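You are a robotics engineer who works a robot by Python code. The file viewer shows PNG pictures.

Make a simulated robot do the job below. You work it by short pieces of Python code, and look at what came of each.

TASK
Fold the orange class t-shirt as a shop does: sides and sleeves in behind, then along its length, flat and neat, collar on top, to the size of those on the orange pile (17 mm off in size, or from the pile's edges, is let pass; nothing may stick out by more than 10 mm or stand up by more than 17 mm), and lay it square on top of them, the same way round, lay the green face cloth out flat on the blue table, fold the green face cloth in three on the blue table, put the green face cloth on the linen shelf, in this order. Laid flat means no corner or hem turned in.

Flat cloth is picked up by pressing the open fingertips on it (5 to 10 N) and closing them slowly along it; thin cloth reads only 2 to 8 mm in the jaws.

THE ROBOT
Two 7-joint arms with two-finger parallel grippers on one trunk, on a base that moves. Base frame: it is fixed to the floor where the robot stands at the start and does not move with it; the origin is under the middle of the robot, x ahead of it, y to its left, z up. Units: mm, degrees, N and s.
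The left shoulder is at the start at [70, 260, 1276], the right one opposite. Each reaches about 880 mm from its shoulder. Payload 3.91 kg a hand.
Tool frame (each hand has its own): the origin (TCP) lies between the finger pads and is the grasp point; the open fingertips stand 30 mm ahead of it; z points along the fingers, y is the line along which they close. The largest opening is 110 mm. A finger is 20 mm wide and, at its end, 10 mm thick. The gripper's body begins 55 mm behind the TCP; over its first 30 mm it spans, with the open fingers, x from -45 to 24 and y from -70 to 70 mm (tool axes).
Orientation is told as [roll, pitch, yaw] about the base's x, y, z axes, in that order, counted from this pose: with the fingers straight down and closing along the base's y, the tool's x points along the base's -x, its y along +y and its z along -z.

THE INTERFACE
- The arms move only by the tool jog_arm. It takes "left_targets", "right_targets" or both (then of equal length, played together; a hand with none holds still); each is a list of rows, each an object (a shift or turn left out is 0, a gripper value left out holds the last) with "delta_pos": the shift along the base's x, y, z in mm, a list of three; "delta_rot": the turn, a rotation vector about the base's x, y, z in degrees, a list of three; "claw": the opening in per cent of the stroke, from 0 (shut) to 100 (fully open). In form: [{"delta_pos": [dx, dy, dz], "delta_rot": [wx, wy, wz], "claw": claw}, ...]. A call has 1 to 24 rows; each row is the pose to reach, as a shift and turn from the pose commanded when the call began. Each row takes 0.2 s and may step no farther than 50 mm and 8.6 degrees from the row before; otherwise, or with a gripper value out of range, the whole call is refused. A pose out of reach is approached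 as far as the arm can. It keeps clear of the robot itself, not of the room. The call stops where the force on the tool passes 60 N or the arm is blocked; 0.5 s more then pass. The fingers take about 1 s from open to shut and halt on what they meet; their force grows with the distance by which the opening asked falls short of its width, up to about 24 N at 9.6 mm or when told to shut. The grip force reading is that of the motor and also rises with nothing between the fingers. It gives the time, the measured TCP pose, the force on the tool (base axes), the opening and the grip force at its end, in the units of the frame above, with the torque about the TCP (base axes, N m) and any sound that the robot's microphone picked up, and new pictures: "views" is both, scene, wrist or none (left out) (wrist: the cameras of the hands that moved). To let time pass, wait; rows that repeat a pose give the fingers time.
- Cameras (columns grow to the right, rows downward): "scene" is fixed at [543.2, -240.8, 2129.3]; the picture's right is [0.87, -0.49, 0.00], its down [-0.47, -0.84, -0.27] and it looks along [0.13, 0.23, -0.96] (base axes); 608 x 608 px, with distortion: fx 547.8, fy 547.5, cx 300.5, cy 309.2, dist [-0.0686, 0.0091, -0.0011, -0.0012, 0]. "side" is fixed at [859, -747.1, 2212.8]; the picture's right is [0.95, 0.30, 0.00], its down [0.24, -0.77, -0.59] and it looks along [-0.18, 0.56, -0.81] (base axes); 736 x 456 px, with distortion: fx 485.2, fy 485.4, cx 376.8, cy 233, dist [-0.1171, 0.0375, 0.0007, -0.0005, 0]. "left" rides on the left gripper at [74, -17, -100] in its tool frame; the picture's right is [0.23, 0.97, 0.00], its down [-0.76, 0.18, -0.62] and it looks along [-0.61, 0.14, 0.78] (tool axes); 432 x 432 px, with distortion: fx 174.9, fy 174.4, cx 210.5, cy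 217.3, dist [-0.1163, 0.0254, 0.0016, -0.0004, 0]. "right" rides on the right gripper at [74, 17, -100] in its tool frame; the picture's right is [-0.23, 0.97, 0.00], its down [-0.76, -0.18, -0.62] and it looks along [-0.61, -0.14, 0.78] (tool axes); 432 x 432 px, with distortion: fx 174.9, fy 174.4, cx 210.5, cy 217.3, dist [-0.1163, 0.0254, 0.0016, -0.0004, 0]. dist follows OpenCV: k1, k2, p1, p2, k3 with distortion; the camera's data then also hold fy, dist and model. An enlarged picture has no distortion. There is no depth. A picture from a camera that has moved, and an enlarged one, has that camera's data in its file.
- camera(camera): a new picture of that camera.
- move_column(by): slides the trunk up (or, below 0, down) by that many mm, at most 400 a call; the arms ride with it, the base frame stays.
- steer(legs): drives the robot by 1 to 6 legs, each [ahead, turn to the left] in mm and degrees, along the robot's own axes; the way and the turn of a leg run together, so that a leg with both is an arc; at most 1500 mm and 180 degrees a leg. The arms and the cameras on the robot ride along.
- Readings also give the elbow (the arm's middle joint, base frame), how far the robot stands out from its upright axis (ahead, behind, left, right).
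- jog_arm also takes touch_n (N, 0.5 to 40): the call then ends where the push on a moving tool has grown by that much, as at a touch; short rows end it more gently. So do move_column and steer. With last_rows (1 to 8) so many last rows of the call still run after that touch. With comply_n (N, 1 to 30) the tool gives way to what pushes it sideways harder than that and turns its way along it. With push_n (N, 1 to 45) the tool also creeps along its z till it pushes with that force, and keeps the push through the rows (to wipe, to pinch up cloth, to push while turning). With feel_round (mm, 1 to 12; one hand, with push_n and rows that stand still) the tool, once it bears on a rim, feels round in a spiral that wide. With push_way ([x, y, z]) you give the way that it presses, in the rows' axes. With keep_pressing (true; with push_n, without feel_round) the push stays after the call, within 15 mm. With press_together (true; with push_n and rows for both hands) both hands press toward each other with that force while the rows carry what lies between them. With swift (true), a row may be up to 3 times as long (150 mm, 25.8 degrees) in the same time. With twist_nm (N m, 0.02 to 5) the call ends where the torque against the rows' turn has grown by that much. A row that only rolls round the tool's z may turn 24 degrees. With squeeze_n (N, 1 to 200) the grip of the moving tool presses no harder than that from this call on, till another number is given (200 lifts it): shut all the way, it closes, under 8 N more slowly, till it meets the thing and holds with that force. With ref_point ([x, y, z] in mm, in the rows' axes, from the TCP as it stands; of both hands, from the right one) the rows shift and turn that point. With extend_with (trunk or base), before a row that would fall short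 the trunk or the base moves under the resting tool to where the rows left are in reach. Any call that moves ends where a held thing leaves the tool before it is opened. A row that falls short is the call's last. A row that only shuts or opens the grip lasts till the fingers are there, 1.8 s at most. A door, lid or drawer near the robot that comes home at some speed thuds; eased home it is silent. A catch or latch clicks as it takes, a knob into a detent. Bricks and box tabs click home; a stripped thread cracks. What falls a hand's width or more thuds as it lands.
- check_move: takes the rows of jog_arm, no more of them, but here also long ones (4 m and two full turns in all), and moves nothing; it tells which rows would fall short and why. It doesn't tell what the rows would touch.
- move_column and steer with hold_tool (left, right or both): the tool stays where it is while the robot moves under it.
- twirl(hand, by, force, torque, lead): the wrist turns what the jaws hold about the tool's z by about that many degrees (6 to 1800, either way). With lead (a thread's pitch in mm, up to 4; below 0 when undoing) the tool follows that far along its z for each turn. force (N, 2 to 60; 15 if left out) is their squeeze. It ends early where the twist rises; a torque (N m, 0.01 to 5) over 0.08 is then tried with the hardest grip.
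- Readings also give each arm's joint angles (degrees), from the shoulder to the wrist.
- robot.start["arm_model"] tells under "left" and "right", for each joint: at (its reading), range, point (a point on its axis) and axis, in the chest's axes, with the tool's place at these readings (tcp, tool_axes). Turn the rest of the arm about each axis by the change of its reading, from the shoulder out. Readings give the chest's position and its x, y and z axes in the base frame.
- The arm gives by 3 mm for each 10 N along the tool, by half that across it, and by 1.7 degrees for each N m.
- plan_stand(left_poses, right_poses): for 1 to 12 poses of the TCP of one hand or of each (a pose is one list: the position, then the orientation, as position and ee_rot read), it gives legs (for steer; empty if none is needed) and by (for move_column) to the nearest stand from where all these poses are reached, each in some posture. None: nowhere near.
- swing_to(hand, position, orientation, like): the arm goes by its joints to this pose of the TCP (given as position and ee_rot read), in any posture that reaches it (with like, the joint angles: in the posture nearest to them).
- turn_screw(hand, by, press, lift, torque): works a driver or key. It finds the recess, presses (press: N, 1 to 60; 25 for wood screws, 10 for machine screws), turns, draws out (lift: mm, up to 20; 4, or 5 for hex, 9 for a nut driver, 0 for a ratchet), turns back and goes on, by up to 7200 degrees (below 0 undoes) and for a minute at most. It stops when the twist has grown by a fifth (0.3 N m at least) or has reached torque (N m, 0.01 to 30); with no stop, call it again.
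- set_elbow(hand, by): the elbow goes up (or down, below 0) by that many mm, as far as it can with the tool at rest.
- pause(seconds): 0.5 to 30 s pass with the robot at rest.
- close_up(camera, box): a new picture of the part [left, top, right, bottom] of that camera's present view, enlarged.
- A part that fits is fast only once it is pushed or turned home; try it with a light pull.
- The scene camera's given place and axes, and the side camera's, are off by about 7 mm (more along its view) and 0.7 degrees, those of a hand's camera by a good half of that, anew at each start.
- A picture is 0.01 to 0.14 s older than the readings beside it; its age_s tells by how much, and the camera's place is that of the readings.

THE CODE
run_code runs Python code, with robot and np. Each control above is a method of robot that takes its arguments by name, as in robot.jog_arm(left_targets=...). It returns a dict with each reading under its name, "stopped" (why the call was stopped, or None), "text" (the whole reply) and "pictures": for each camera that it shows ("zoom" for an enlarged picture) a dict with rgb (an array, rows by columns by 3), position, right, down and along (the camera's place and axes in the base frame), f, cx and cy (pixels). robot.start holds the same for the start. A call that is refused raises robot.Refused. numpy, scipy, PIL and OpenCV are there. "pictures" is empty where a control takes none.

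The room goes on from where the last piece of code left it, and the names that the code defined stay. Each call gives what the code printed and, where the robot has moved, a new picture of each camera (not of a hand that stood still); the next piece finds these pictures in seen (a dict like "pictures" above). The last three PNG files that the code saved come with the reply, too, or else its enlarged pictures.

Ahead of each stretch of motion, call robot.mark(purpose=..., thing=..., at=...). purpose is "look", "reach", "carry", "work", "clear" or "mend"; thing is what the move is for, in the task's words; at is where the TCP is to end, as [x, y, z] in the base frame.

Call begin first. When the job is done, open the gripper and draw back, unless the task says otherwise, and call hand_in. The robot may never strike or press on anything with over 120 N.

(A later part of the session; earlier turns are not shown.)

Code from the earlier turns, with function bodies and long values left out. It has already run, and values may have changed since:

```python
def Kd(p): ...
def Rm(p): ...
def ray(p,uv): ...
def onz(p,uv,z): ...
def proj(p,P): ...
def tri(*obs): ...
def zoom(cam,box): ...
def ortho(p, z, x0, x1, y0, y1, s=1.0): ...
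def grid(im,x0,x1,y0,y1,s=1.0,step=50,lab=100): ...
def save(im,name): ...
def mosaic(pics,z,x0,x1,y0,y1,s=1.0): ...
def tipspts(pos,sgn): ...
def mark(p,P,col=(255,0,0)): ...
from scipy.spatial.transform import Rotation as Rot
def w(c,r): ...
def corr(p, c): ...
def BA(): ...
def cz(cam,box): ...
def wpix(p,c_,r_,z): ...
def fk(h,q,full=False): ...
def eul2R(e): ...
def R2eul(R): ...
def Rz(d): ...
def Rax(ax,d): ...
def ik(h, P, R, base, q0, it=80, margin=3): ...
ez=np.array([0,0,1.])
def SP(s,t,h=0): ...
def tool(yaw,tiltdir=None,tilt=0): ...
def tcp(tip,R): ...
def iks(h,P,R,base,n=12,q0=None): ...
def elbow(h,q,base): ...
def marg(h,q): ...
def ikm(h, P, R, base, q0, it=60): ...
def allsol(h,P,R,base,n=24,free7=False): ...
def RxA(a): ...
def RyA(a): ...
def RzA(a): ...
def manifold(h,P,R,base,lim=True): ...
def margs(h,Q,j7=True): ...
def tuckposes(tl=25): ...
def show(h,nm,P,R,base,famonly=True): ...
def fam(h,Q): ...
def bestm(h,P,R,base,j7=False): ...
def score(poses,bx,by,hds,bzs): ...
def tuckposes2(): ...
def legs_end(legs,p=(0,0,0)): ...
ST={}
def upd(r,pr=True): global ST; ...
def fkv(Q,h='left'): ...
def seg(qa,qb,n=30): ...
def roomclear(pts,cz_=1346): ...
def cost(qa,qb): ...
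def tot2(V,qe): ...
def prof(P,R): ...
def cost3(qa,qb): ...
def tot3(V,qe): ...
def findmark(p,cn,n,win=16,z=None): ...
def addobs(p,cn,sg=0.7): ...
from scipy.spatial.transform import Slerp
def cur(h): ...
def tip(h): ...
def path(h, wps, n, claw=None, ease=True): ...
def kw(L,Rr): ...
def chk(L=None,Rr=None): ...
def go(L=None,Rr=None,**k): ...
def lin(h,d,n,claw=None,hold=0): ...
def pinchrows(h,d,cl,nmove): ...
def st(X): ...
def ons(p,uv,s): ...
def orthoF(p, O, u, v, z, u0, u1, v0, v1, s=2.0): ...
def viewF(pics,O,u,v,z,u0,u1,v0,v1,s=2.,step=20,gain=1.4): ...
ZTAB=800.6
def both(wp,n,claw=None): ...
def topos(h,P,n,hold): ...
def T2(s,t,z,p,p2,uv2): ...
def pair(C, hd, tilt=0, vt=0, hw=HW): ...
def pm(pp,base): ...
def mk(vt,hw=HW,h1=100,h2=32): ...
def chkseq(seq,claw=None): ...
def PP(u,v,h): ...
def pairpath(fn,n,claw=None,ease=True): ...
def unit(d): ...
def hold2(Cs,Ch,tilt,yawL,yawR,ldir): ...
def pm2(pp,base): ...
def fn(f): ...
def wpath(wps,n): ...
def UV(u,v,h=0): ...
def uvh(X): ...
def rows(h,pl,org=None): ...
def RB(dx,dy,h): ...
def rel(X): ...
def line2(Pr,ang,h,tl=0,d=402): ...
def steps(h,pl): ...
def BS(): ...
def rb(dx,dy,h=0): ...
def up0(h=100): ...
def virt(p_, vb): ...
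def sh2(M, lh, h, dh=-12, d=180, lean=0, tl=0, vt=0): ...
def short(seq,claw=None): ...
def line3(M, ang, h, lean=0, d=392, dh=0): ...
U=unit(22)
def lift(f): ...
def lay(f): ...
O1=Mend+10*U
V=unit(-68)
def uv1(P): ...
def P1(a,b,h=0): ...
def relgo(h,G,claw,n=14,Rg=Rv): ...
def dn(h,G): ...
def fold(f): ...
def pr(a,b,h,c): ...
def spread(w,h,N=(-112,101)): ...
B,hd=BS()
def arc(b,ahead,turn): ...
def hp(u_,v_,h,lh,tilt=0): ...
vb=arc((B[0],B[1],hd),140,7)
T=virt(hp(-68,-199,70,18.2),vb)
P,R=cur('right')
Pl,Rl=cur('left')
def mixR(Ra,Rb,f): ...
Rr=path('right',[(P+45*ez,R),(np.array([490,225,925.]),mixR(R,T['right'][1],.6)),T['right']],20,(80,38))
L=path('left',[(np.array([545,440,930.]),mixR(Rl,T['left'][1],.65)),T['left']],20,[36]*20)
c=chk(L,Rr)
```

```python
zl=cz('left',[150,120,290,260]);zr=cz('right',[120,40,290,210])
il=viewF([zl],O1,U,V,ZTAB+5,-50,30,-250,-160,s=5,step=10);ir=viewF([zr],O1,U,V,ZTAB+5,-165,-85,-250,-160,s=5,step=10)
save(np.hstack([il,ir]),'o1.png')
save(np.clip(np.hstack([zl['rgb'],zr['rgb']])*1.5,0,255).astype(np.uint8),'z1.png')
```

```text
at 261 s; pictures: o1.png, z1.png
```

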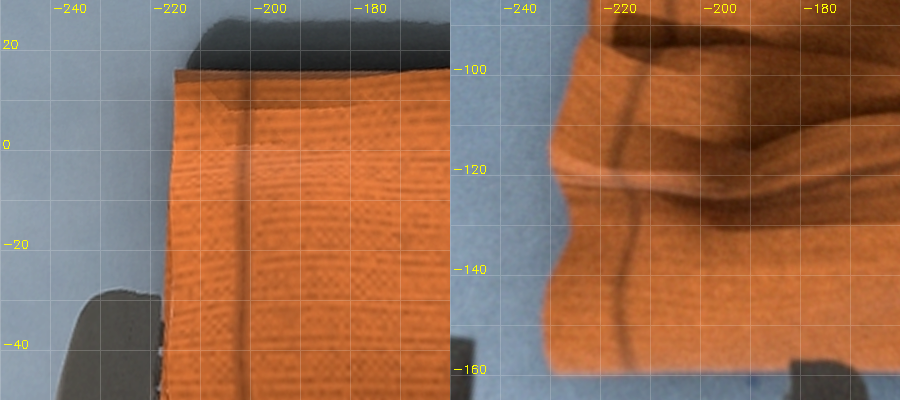

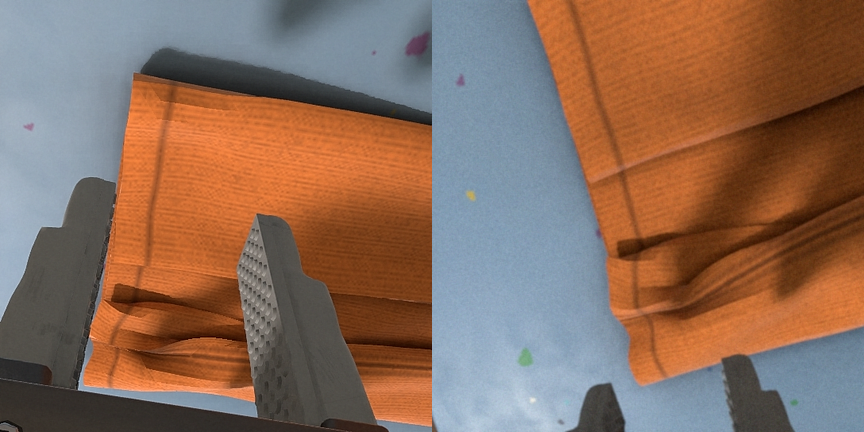

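```python
T=hp(-70,-196.5,8,17.8)
L=path('left',[T['left']],6,[35]*6);Rr=path('right',[T['right']],6,[35]*6)
robot.mark(purpose='reach',thing='orange class t-shirt',at=[float(x) for x in T['right'][0]])
r=go(L,Rr)
r=go(lin('left',[0,0,-2.5],1,hold=2),lin('right',[0,0,-2.5],1,hold=2),push_n=7)
print(uv1(tip('left')),uv1(tip('right')))
cl=[31,27,23,19,15,11,7,0,0]
r=go(pinchrows('left',8*V,cl,7),pinchrows('right',8*V,cl,7),push_n=7,views='wrist')
print(uv1(tip('left')),uv1(tip('right')))
zl=cz('left',[160,120,270,230]);zr=cz('right',[160,120,270,230])
save(np.clip(np.hstack([zl['rgb'],zr['rgb']])*1.5,0,255).astype(np.uint8),'z1.png')
zs=cz('scene',[110,170,330,390]);zd=cz('side',[320,165,440,285])
save(viewF([zs],O1,U,V,ZTAB+8,-200,60,-260,260,s=1.9,step=20),'o1.png')
save(viewF([zd],O1,U,V,ZTAB+8,-200,60,-260,260,s=1.9,step=20),'o2.png')
```

```text
left [605.2, 486.2, 839.6] [0.0, -4.9, -162.1] F [0.3, 0.3, 0.3] open 38.6 g 0.2 q [80.0, 0.5, -126.3, 68.1, -55.0, 7.5, -29.6]
right [470.4, 442.9, 838.9] [0.1, 5.2, -162.1] F [0.7, 0.5, 0.6] open 38.4 g 0.0 q [70.1, -21.5, -116.1, 71.5, -68.3, -16.8, 16.6]
t 262.6 base [190.9, 155.9, 29.5] chest [191.3, 159.5, 1329.2]
left [604.7, 486.1, 834.9] [-0.1, -4.6, -162.0] F [1.7, 0.6, 7.8] open 38.6 g 0.4 q [79.4, 0.3, -126.5, 67.3, -54.6, 7.3, -29.9]
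right [470.0, 442.8, 834.1] [0.0, 5.3, -162.1] F [1.3, 0.3, 3.9] open 38.4 g 0.0 q [69.5, -21.6, -116.6, 70.5, -67.7, -16.9, 15.9]
t 263.5 base [190.9, 155.9, 29.5] chest [190.3, 158.6, 1329.4]
[  -3.6 -190.9    4.4] [-139.6 -200.8    3.6]
left [607.3, 478.9, 835.0] [0.0, -4.9, -161.9] F [-0.3, 1.4, 7.6] open 5.6 g 16.5 q [79.1, -0.7, -126.3, 66.3, -55.1, 7.8, -29.7]
right [472.4, 435.9, 833.7] [-0.4, 5.2, -162.0] F [0.1, 0.4, 8.7] open 4.5 g 23.9 q [69.7, -20.1, -116.4, 73.0, -67.3, -17.8, 16.3]
t 266.1 base [190.9, 155.9, 29.5] chest [190.0, 158.9, 1329.2]
[  -4.1 -183.2    4.5] [-140.  -193.7    3.2]
at 266 s; pictures: scene, right, left, side, z1.png, o1.png, o2.png
```

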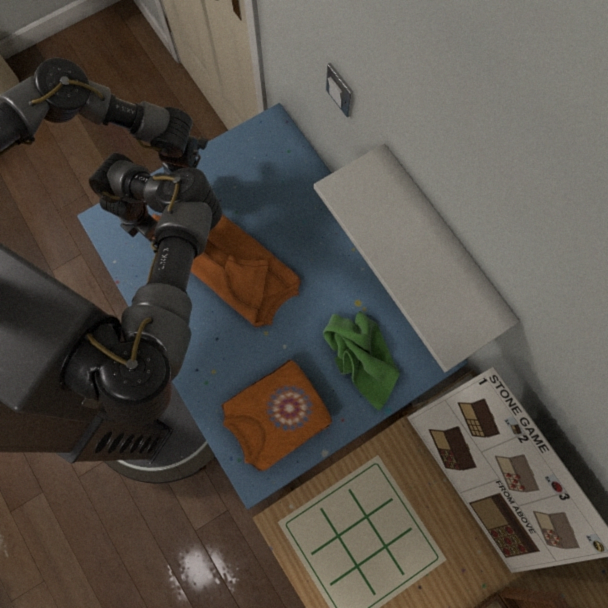

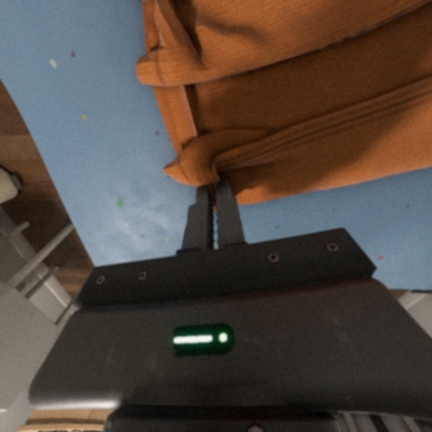

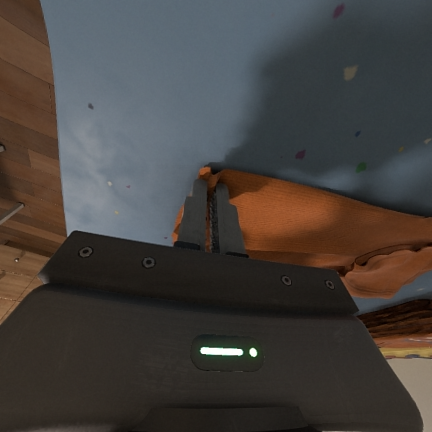

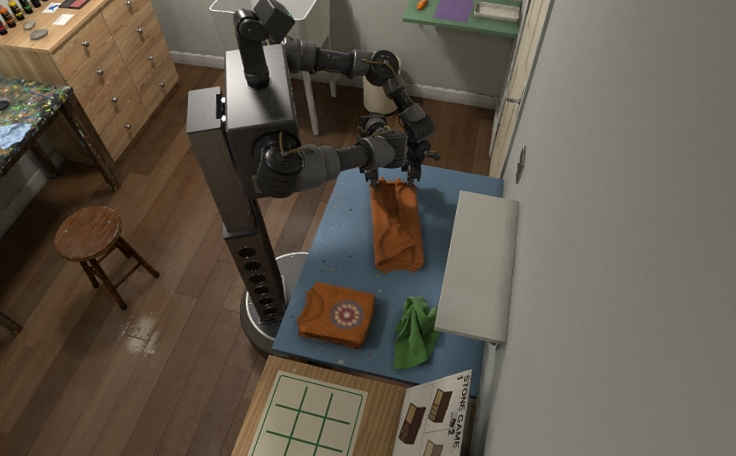

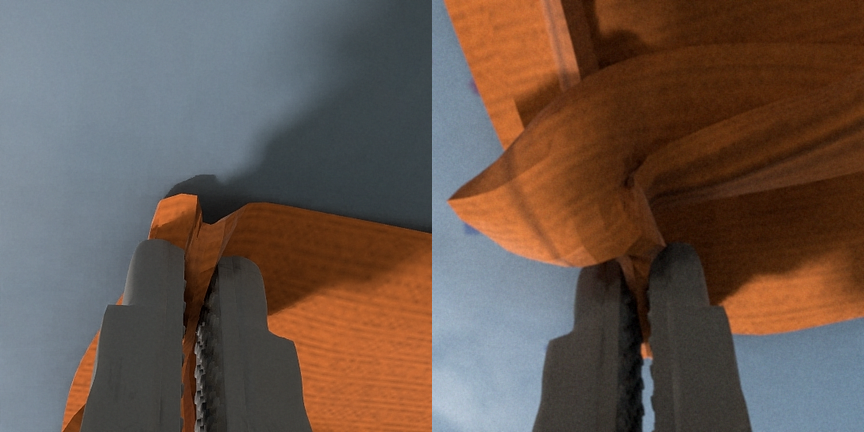

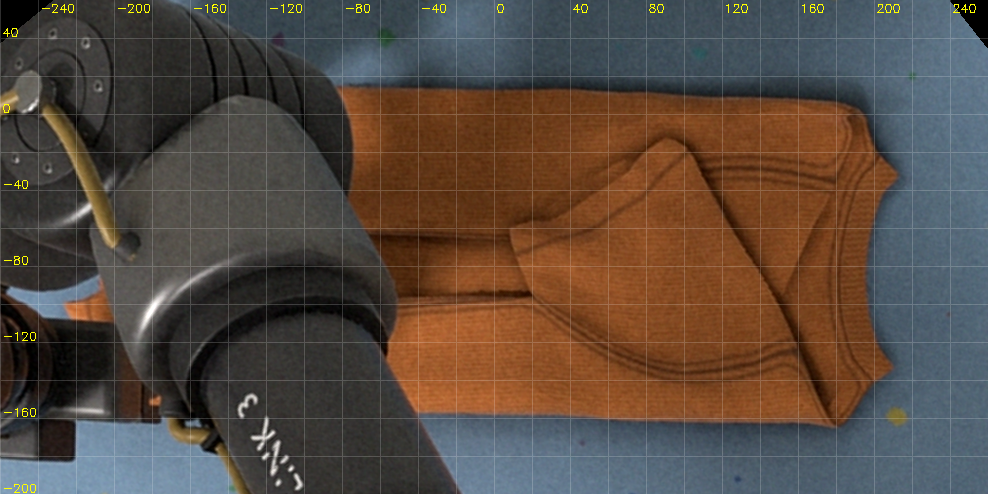

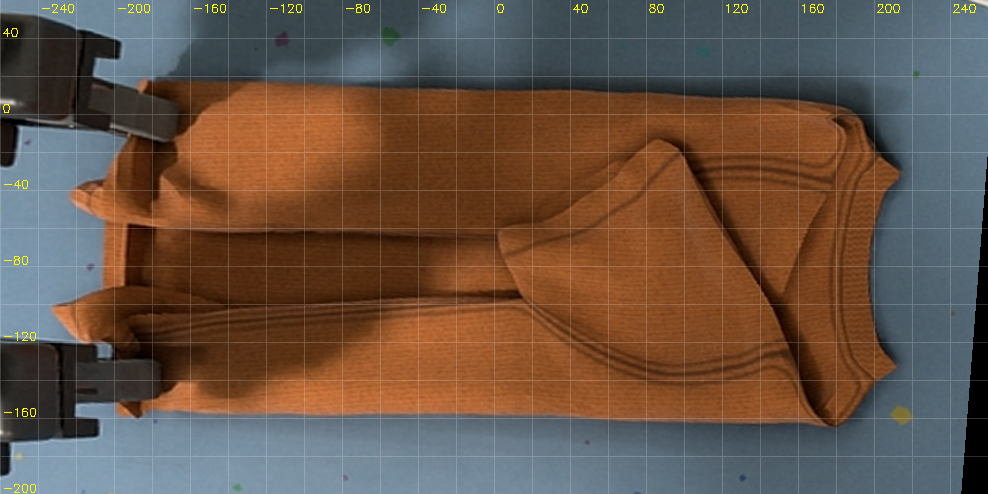

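```python
a0=(uv1(tip('left'))+uv1(tip('right')))/2;print(a0)
W=wpath([tuple(a0),(-72.5,-176,22),(-74,-105,98),(-76,-15,158)],0)
def f1(f):
    u_,v_,h=W(f);return hp(u_,v_,h,17.7+2.9*f)
L,Rr=pairpath(f1,14,0)
print(steps('left',L),steps('right',Rr));c=chk(L,Rr)
if 'every row' in c['text']:
    robot.mark(purpose='work',thing='orange class t-shirt',at=[float(x) for x in Rr[-1][0]])
    r=go(L,Rr,views='both')
    zl=cz('left',[140,120,300,280]);zr=cz('right',[120,20,340,240])
    save(np.clip(np.hstack([zl['rgb'],zr['rgb']])*1.5,0,255).astype(np.uint8),'z1.png')
    zd=cz('side',[345,170,455,280]);save(np.clip(zd['rgb']*1.5,0,255).astype(np.uint8),'z2.png')
```

```text
[ -72.  -188.4    3.9]
(np.float64(18.9), np.float64(0.3)) (np.float64(19.3), np.float64(0.5))
every row is in reach
left [667.9, 319.0, 986.3] [0.0, -5.0, -159.7] F [0.1, 0.1, 0.1] open 5.6 g 16.6 q [92.2, -19.3, -114.6, 62.0, -69.6, 18.2, -15.9]
right [536.8, 269.8, 985.9] [0.2, 4.5, -159.8] F [0.6, 0.2, -0.2] open 4.5 g 24.2 q [95.5, 2.1, -115.8, 126.8, -69.1, -13.7, 41.0]
t 269.3 base [190.8, 155.9, 29.5] chest [191.5, 158.7, 1327.3]
at 270 s; pictures: scene, right, left, side, z1.png, z2.png
```

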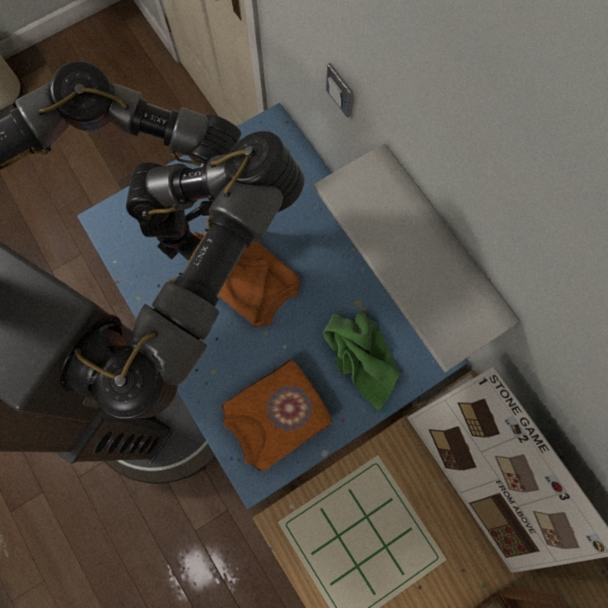

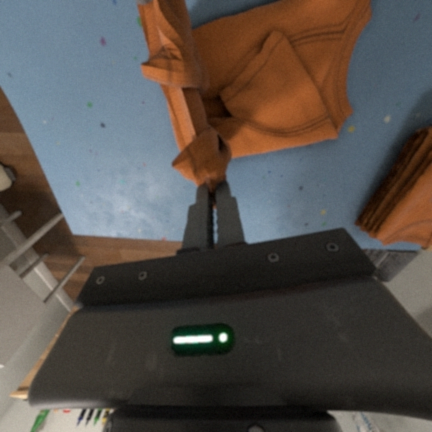

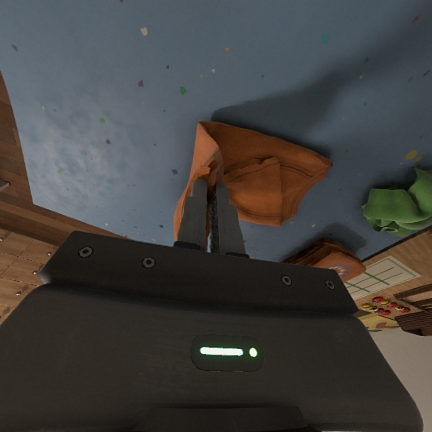

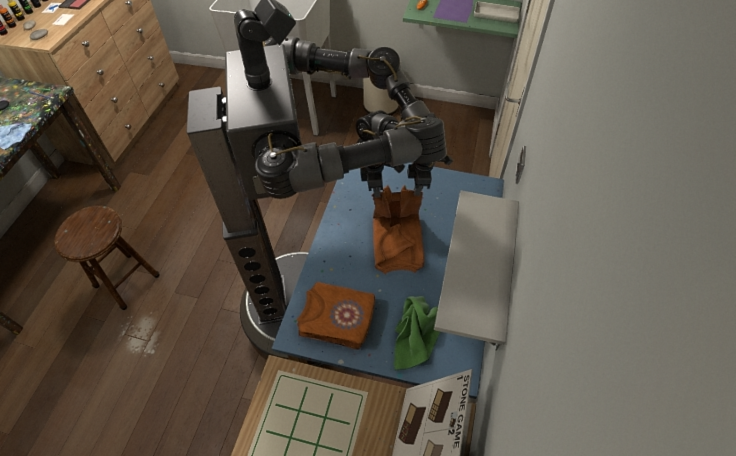

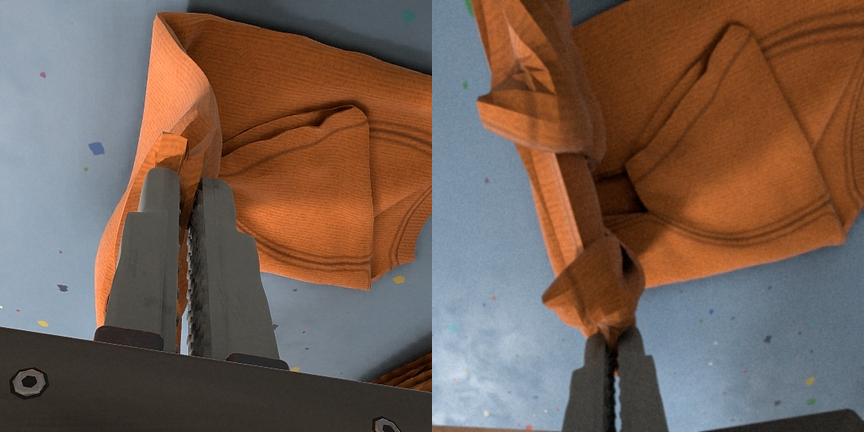

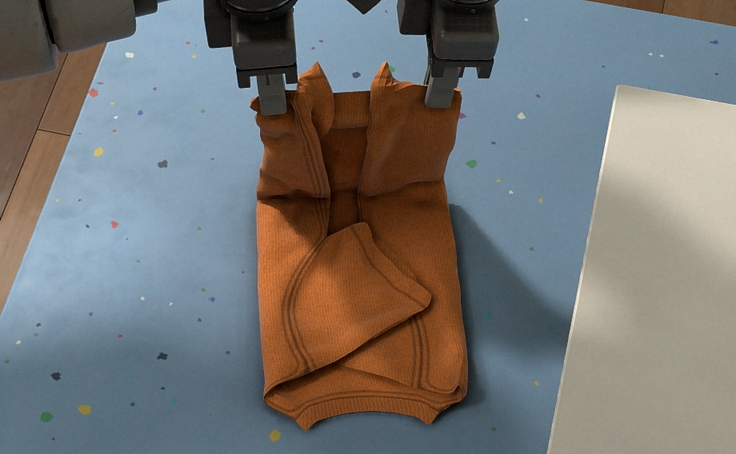

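```python
robot.mark(purpose='work',thing='orange class t-shirt',at=[float(x) for x in cur('right')[0]])
r=upd(robot.steer(legs=[[0,-30]],hold_tool='both'))
print(uv1(tip('left')),uv1(tip('right')))
zd=cz('side',[345,170,455,280]);save(np.clip(zd['rgb']*1.5,0,255).astype(np.uint8),'z2.png')
save(viewF([zd],O1,U,V,ZTAB+8,-200,60,-100,260,s=1.9,step=20),'o2.png')
```

```text
left [668.7, 318.8, 985.8] [0.1, -5.1, -160.1] F [-0.1, 0.1, 0.1] open 5.6 g 16.3 q [92.2, 23.8, -109.7, 104.5, -70.3, 2.3, 10.7]
right [537.4, 269.2, 985.9] [0.2, 4.7, -159.8] F [0.7, 0.0, -0.3] open 4.5 g 24.1 q [95.4, -22.5, -111.3, 99.2, -67.1, -3.2, 9.9]
t 274.6 base [192.1, 160.2, -1.0] chest [191.4, 159.8, 1325.2]
[ -7.2 -11.7 155.3] [-142.4  -14.6  155.4]
at 275 s; pictures: scene, side, z2.png, o2.png
```

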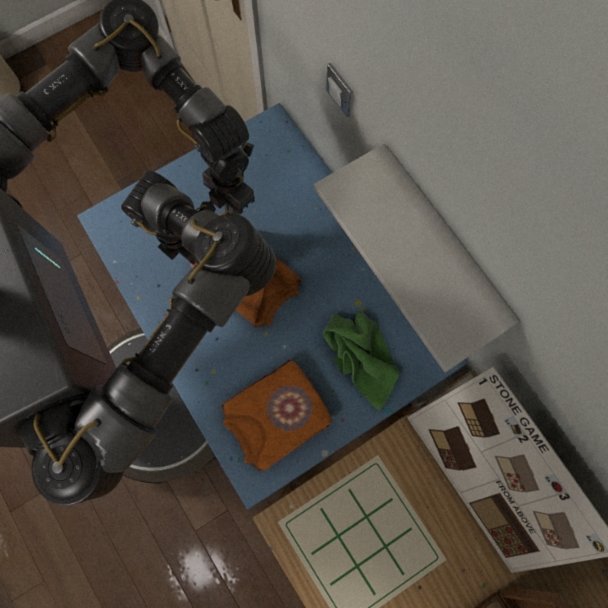

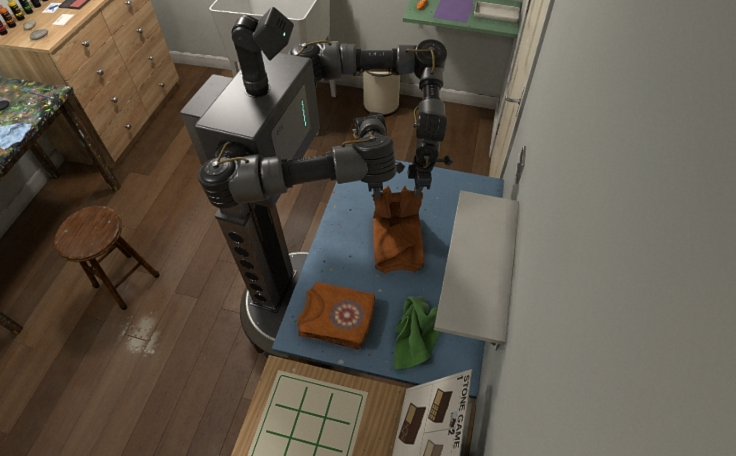

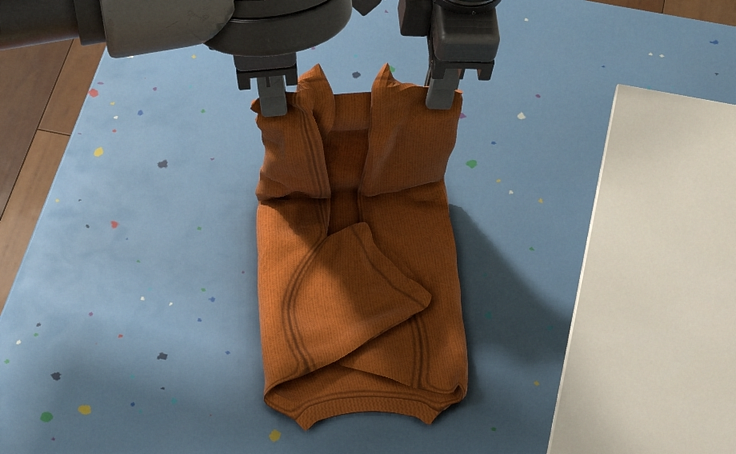

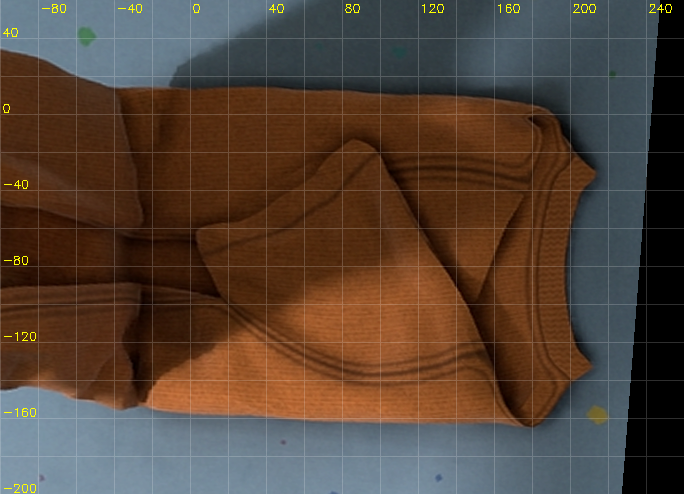

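```python
a0=(uv1(tip('left'))+uv1(tip('right')))/2;print(a0)
W=wpath([tuple(a0),(-76,25,140),(-77.5,85,88),(-78.5,128,32)],0)
def f2(f):
    u_,v_,h=W(f);return hp(u_,v_,h,20.8+2.5*f)
L,Rr=pairpath(f2,14,0)
print(steps('left',L),steps('right',Rr));c=chk(L,Rr)
if 'every row' in c['text']:
    robot.mark(purpose='work',thing='orange class t-shirt',at=[float(x) for x in Rr[-1][0]])
    r=go(L,Rr,views='both')
    zl=cz('left',[60,100,320,280]);zr=cz('right',[40,0,320,240])
    save(np.clip(np.hstack([zl['rgb'],zr['rgb']])*1.5,0,255).astype(np.uint8),'z1.png')
    zd=cz('side',[355,195,445,285]);save(np.clip(zd['rgb']*1.5,0,255).astype(np.uint8),'z2.png')
    zs=cz('scene',[170,210,310,350])
    save(np.hstack([viewF([p_],O1,U,V,ZTAB+12,-200,60,-60,240,s=1.9,step=20) for p_ in(zs,zd)]),'o2.png')
```

```text
[-74.8 -13.1 155.4]
(np.float64(15.6), np.float64(1.0)) (np.float64(15.9), np.float64(0.8))
every row is in reach
left [717.0, 189.2, 863.0] [0.2, -4.7, -156.9] F [-0.2, -0.1, 0.5] open 5.6 g 16.2 q [78.2, -0.6, -114.2, 65.6, -63.0, 3.4, 2.4]
right [587.0, 133.8, 862.6] [0.1, 5.2, -156.5] F [0.5, 0.2, 0.6] open 4.5 g 23.8 q [83.5, -3.9, -126.8, 101.3, -54.2, -18.3, -11.4]
t 277.9 base [192.1, 160.2, -1.0] chest [191.2, 159.7, 1324.3]
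at 279 s; pictures: scene, right, left, side, z1.png, z2.png, o2.png
```

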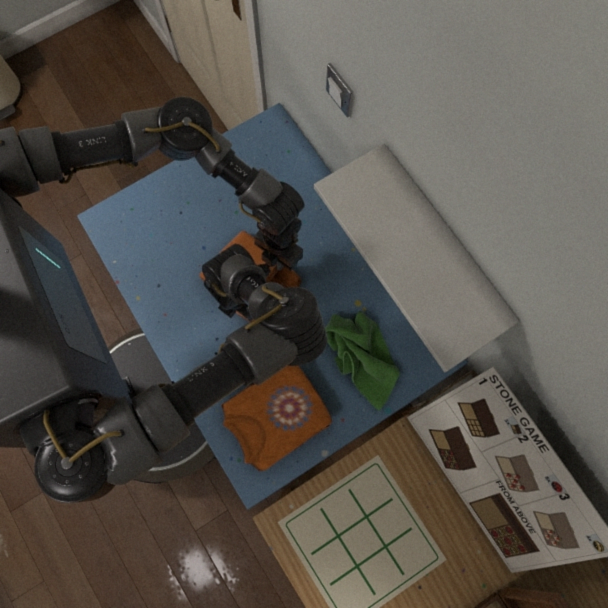

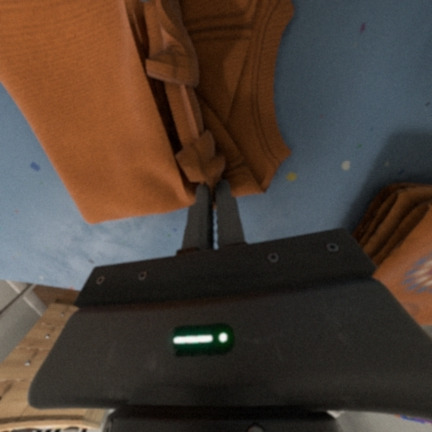

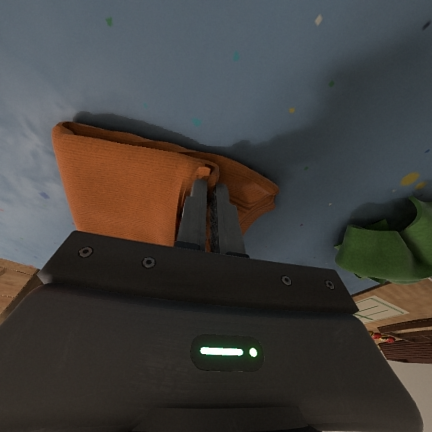

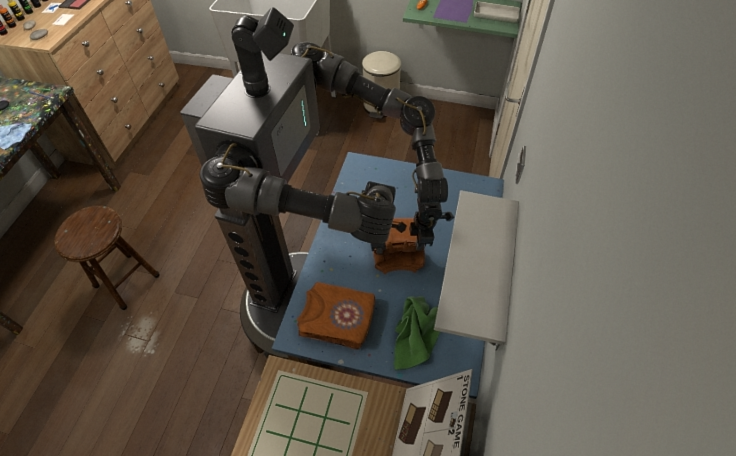

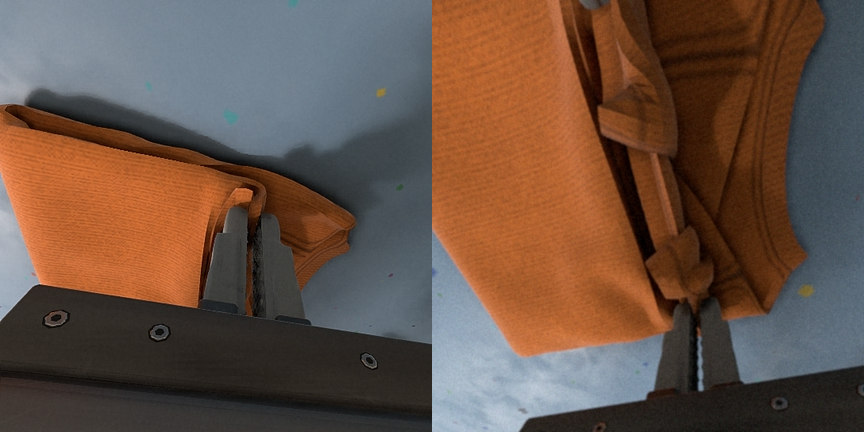

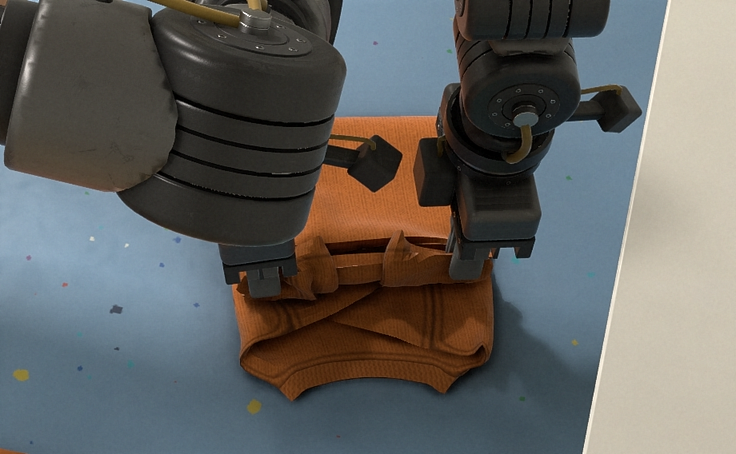

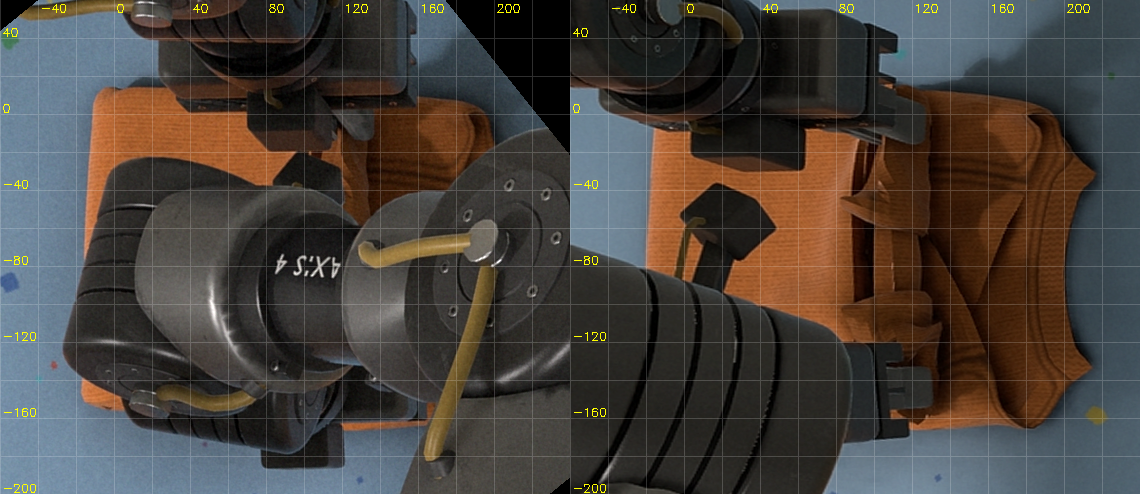

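```python
seq=[(129,26,0),(130,21,0),(134,20.5,9),(142,20,13),(152,20,15),(163,20,16),(174,20,16),(185,20,16),(194,21,16),(199,28,20),(197,48,28),(185,66,36),(170,72,40)]
ps=[(hp(-78.5-0.025*(v_-128),v_,h,23.3),c_) for v_,h,c_ in seq]
L=[(p_['left'][0],p_['left'][1],c_) for p_,c_ in ps];Rr=[(p_['right'][0],p_['right'][1],c_) for p_,c_ in ps]
print(steps('left',L),steps('right',Rr));c=chk(L,Rr)
if 'every row' in c['text']:
    robot.mark(purpose='work',thing='orange class t-shirt',at=[float(x) for x in Rr[-1][0]])
    r=go(L,Rr,views='both')
    zl=cz('left',[60,100,320,280]);zr=cz('right',[40,0,320,240])
    save(np.clip(np.hstack([zl['rgb'],zr['rgb']])*1.5,0,255).astype(np.uint8),'z1.png')
    zd=cz('side',[355,195,445,285]);save(np.clip(zd['rgb']*1.5,0,255).astype(np.uint8),'z2.png')
    zs=cz('scene',[170,210,310,350])
    save(np.hstack([viewF([p_],O1,U,V,ZTAB+12,-200,60,-60,240,s=1.9,step=20) for p_ in(zs,zd)]),'o2.png')
```

```text
(np.float64(21.6), np.float64(0.4)) (np.float64(21.6), np.float64(0.3))
every row is in reach
left [732.3, 150.6, 902.8] [-0.4, -5.2, -156.4] F [0.7, 0.2, 0.2] open 43.7 g 0.1 q [81.1, -6.8, -111.9, 57.8, -67.9, 8.5, 1.5]
right [603.4, 94.6, 902.8] [-0.2, 4.7, -156.9] F [0.8, -0.3, 0.2] open 44.0 g 0.1 q [86.2, 4.7, -120.7, 107.5, -59.8, -17.1, -13.8]
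t 285.8 base [192.1, 160.2, -1.0] chest [191.4, 159.6, 1324.8]
at 286 s; pictures: scene, right, left, side, z1.png, z2.png, o2.png
```

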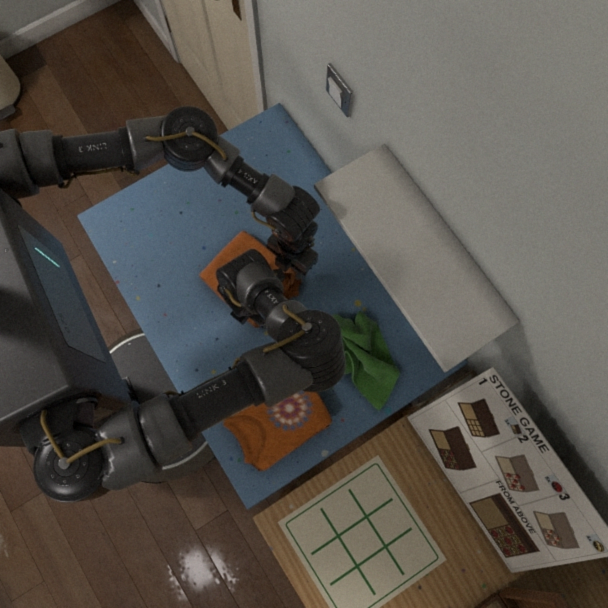

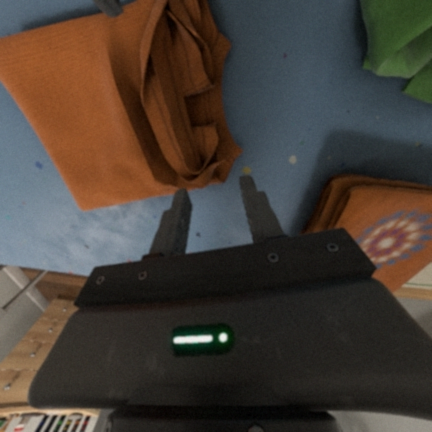

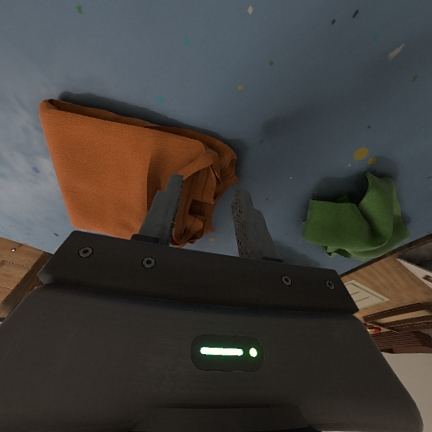

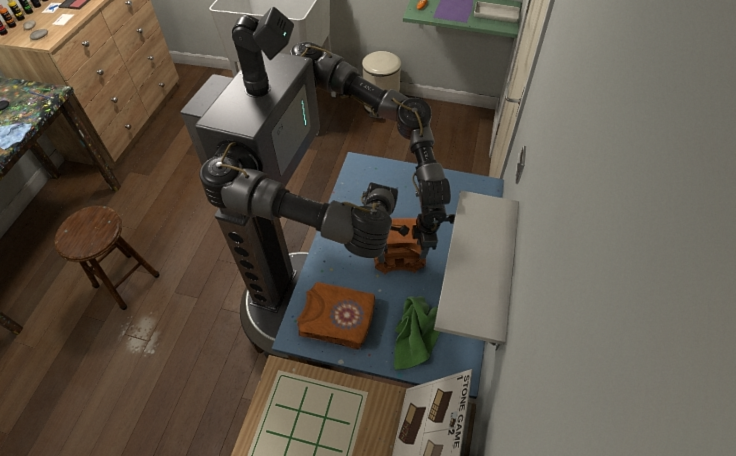

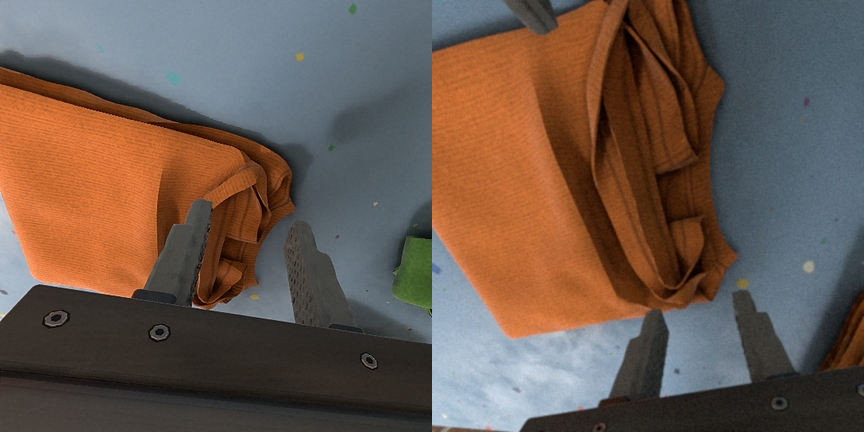

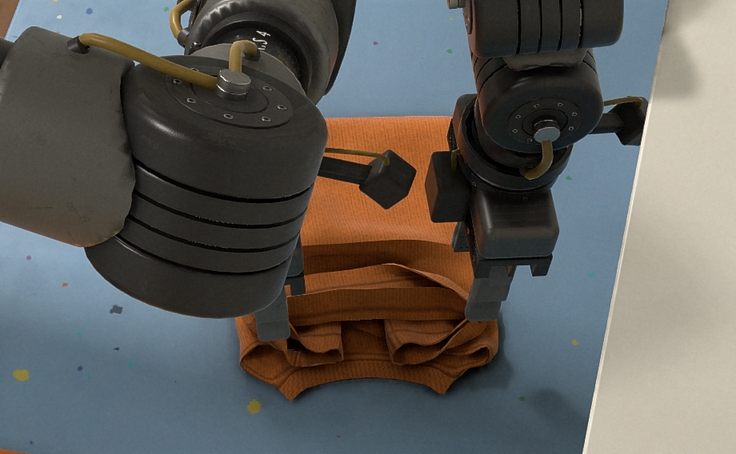

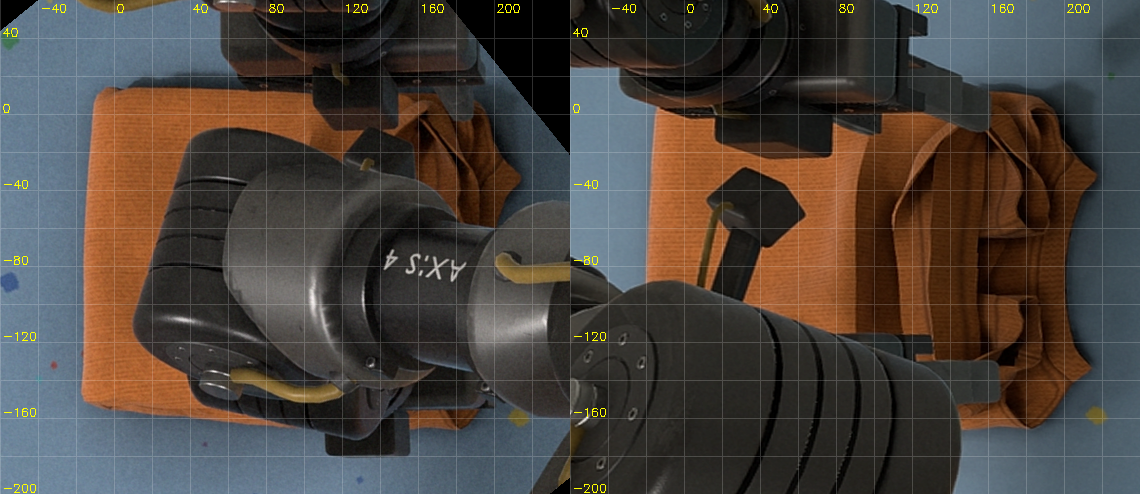

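```python
zr=cz('right',[110,0,270,200]);zd=cz('side',[375,240,430,280]);zl=cz('left',[150,120,260,260])
save(np.clip(zr['rgb']*1.8,0,255).astype(np.uint8),'z1.png');save(np.clip(zd['rgb']*1.9,0,255).astype(np.uint8),'z2.png');save(np.clip(zl['rgb']*1.7,0,255).astype(np.uint8),'z3.png')
```

```text
at 286 s; pictures: z1.png, z2.png, z3.png
```

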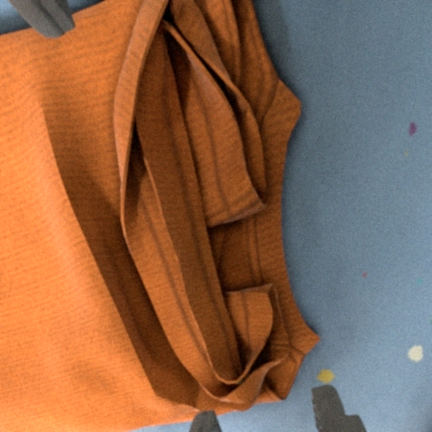

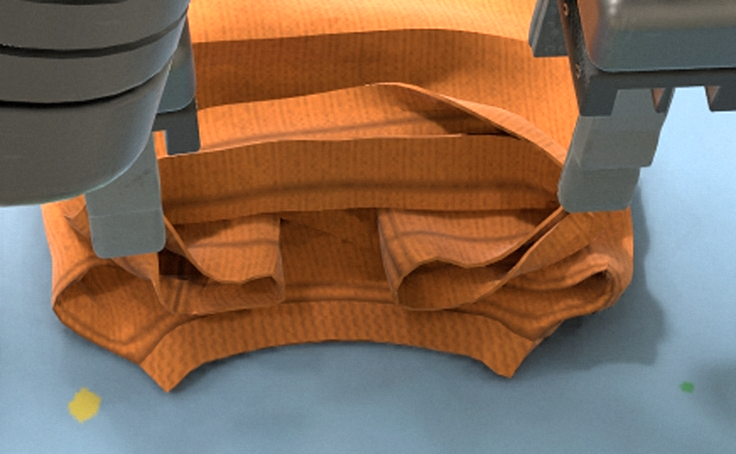

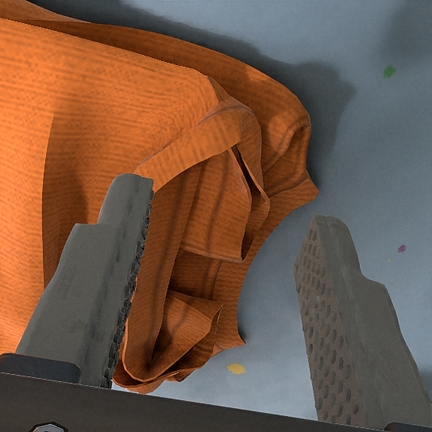

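```python
def epi(pa,uv,pb,hs=(10,20,30,40,50)):
    for h_ in hs:
        X=onz(pa,uv,ZTAB+h_);print('   ',h_,uv1(X),proj(pb,X)[0].round(0))
for uv in [(395,84),(340,139),(340,208),(400,31),(400,305),(283,298)]:
    print(uv);epi(zd,uv,zr)
```

```text
(395, 84)
    10 [-53.3 109.4  10. ] [110. 216.]
    20 [-54.6 116.1  20. ] [115. 214.]
    30 [-55.9 122.8  30. ] [121. 211.]
    40 [-57.1 129.4  40. ] [127. 208.]
    50 [-58.4 136.1  50. ] [135. 205.]
(340, 139)
    10 [-72.4 128.3  10. ] [159. 251.]
    20 [-73.6 134.9  20. ] [167. 250.]
    30 [-74.7 141.4  30. ] [175. 249.]
    40 [-75.8 148.   40. ] [184. 248.]
    50 [-76.9 154.5  50. ] [194. 248.]
(340, 208)
    10 [-75.1 153.3  10. ] [206. 244.]
    20 [-76.2 159.7  20. ] [215. 243.]
    30 [-77.3 166.   30. ] [226. 242.]
    40 [-78.5 172.4  40. ] [238. 241.]
    50 [-79.6 178.8  50. ] [252. 240.]
(400, 31)
    10 [-49.6  89.8  10. ] [ 71. 218.]
    20 [-50.8  96.6  20. ] [ 74. 215.]
    30 [-52.1 103.4  30. ] [ 78. 213.]
    40 [-53.4 110.2  40. ] [ 82. 210.]
    50 [-54.7 117.   50. ] [ 87. 206.]
(400, 305)
    10 [-60.9 189.1  10. ] [268. 189.]
    20 [-62.1 195.2  20. ] [281. 186.]
    30 [-63.3 201.3  30. ] [297. 181.]
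    40 [-64.5 207.4  40. ] [314. 176.]
    50 [-65.7 213.6  50. ] [334. 171.]
(283, 298)
    10 [-95.6 183.9  10. ] [271. 274.]
    20 [-96.6 190.1  20. ] [283. 275.]
    30 [-97.6 196.2  30. ] [297. 275.]
    40 [-98.5 202.4  40. ] [312. 276.]
    50 [-99.5 208.5  50. ] [329. 276.]
at 286 s; pictures: none, as the robot has not moved
```

```python
base_=hp(-78-68,85,0,22)
Rs_=Rax(np.cross(ez,-V),4)@base_['left'][1];ydir=Rs_[:,1]*np.sign(Rs_[:,1]@V);print(ydir)
def spreadL(w,h,N=(-74,72)): return (tcp(P1(N[0],N[1],h)+(w/2+5)*ydir,Rs_),Rs_)
Rh=base_['right'][1];Ph=tcp(P1(-222,118,70),Rh)
L=path('left',[spreadL(20,52),spreadL(20,15)],10,[18]*10);Rr=path('right',[(Ph,Rh)],6,[40]*6);Rr+=[Rr[-1]]*4
print(steps('left',L),steps('right',Rr));c=chk(L,Rr)
if 'every row' in c['text']:
    robot.mark(purpose='mend',thing='orange class t-shirt',at=[float(x) for x in L[-1][0]])
    r=go(L,Rr)
    r=go(lin('left',[0,0,-3],1,hold=2),None,push_n=4);print(uv1(tip('left')))
    P,R=cur('left');w0=ST['left_opening']
    L=[(P+(w-w0)/2*ydir,R,w/1.1) for w in np.linspace(26,106,13)]
    r=go(L,None,push_n=4,views='both');print(uv1(tip('left')))
    zr=cz('right',[90,0,330,200]);zd=cz('side',[365,225,435,285]);zl=cz('left',[100,100,320,280])
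    save(np.clip(zr['rgb']*1.8,0,255).astype(np.uint8),'z1.png');save(np.clip(zd['rgb']*1.9,0,255).astype(np.uint8),'z2.png');save(np.clip(zl['rgb']*1.7,0,255).astype(np.uint8),'z3.png')
```

```text
[ 0.4 -0.9  0.1]
(np.float64(23.8), np.float64(0.7)) (np.float64(21.1), np.float64(0.3))
every row is in reach
left [642.5, 203.9, 846.1] [3.9, -4.9, -158.3] F [0.5, 0.4, 1.3] open 19.9 g 0.1 q [74.3, 8.2, -111.7, 87.2, -60.5, -10.3, 10.5]
right [513.1, 115.6, 900.7] [0.2, 5.1, -157.9] F [0.4, 0.1, 0.1] open 44.0 g 0.0 q [82.9, -3.6, -121.2, 119.3, -66.7, -25.8, 7.7]
t 288.3 base [192.1, 160.2, -1.0] chest [191.3, 159.4, 1324.6]
left [642.9, 204.2, 843.6] [3.9, -4.9, -158.3] F [0.1, 0.3, 2.2] open 19.9 g 0.1 q [74.1, 8.2, -111.8, 86.7, -60.3, -10.3, 10.2]
right [513.0, 115.6, 900.7] [0.2, 5.1, -157.9] F [0.3, 0.1, 0.2] open 44.0 g 0.1 q [82.9, -3.6, -121.2, 119.3, -66.7, -25.8, 7.7]
t 289.1 base [192.1, 160.2, -1.0] chest [191.2, 159.4, 1324.6]
[-74.   87.   13.2]
left [658.9, 165.4, 844.3] [3.9, -5.0, -158.3] F [-0.5, 1.7, 4.3] open 106.4 g 0.8 q [73.9, 2.0, -111.0, 78.0, -61.1, -7.1, 8.6]
right [512.9, 115.5, 900.7] [0.2, 5.1, -157.9] F [0.2, 0.1, 0.2] open 44.0 g 0.0 q [82.9, -3.6, -121.2, 119.3, -66.7, -25.8, 7.7]
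t 292.2 base [192.1, 160.2, -1.0] chest [190.9, 159.3, 1324.6]
[-73.7 129.   13.9]
at 292 s; pictures: scene, right, left, side, z1.png, z2.png, z3.png
```

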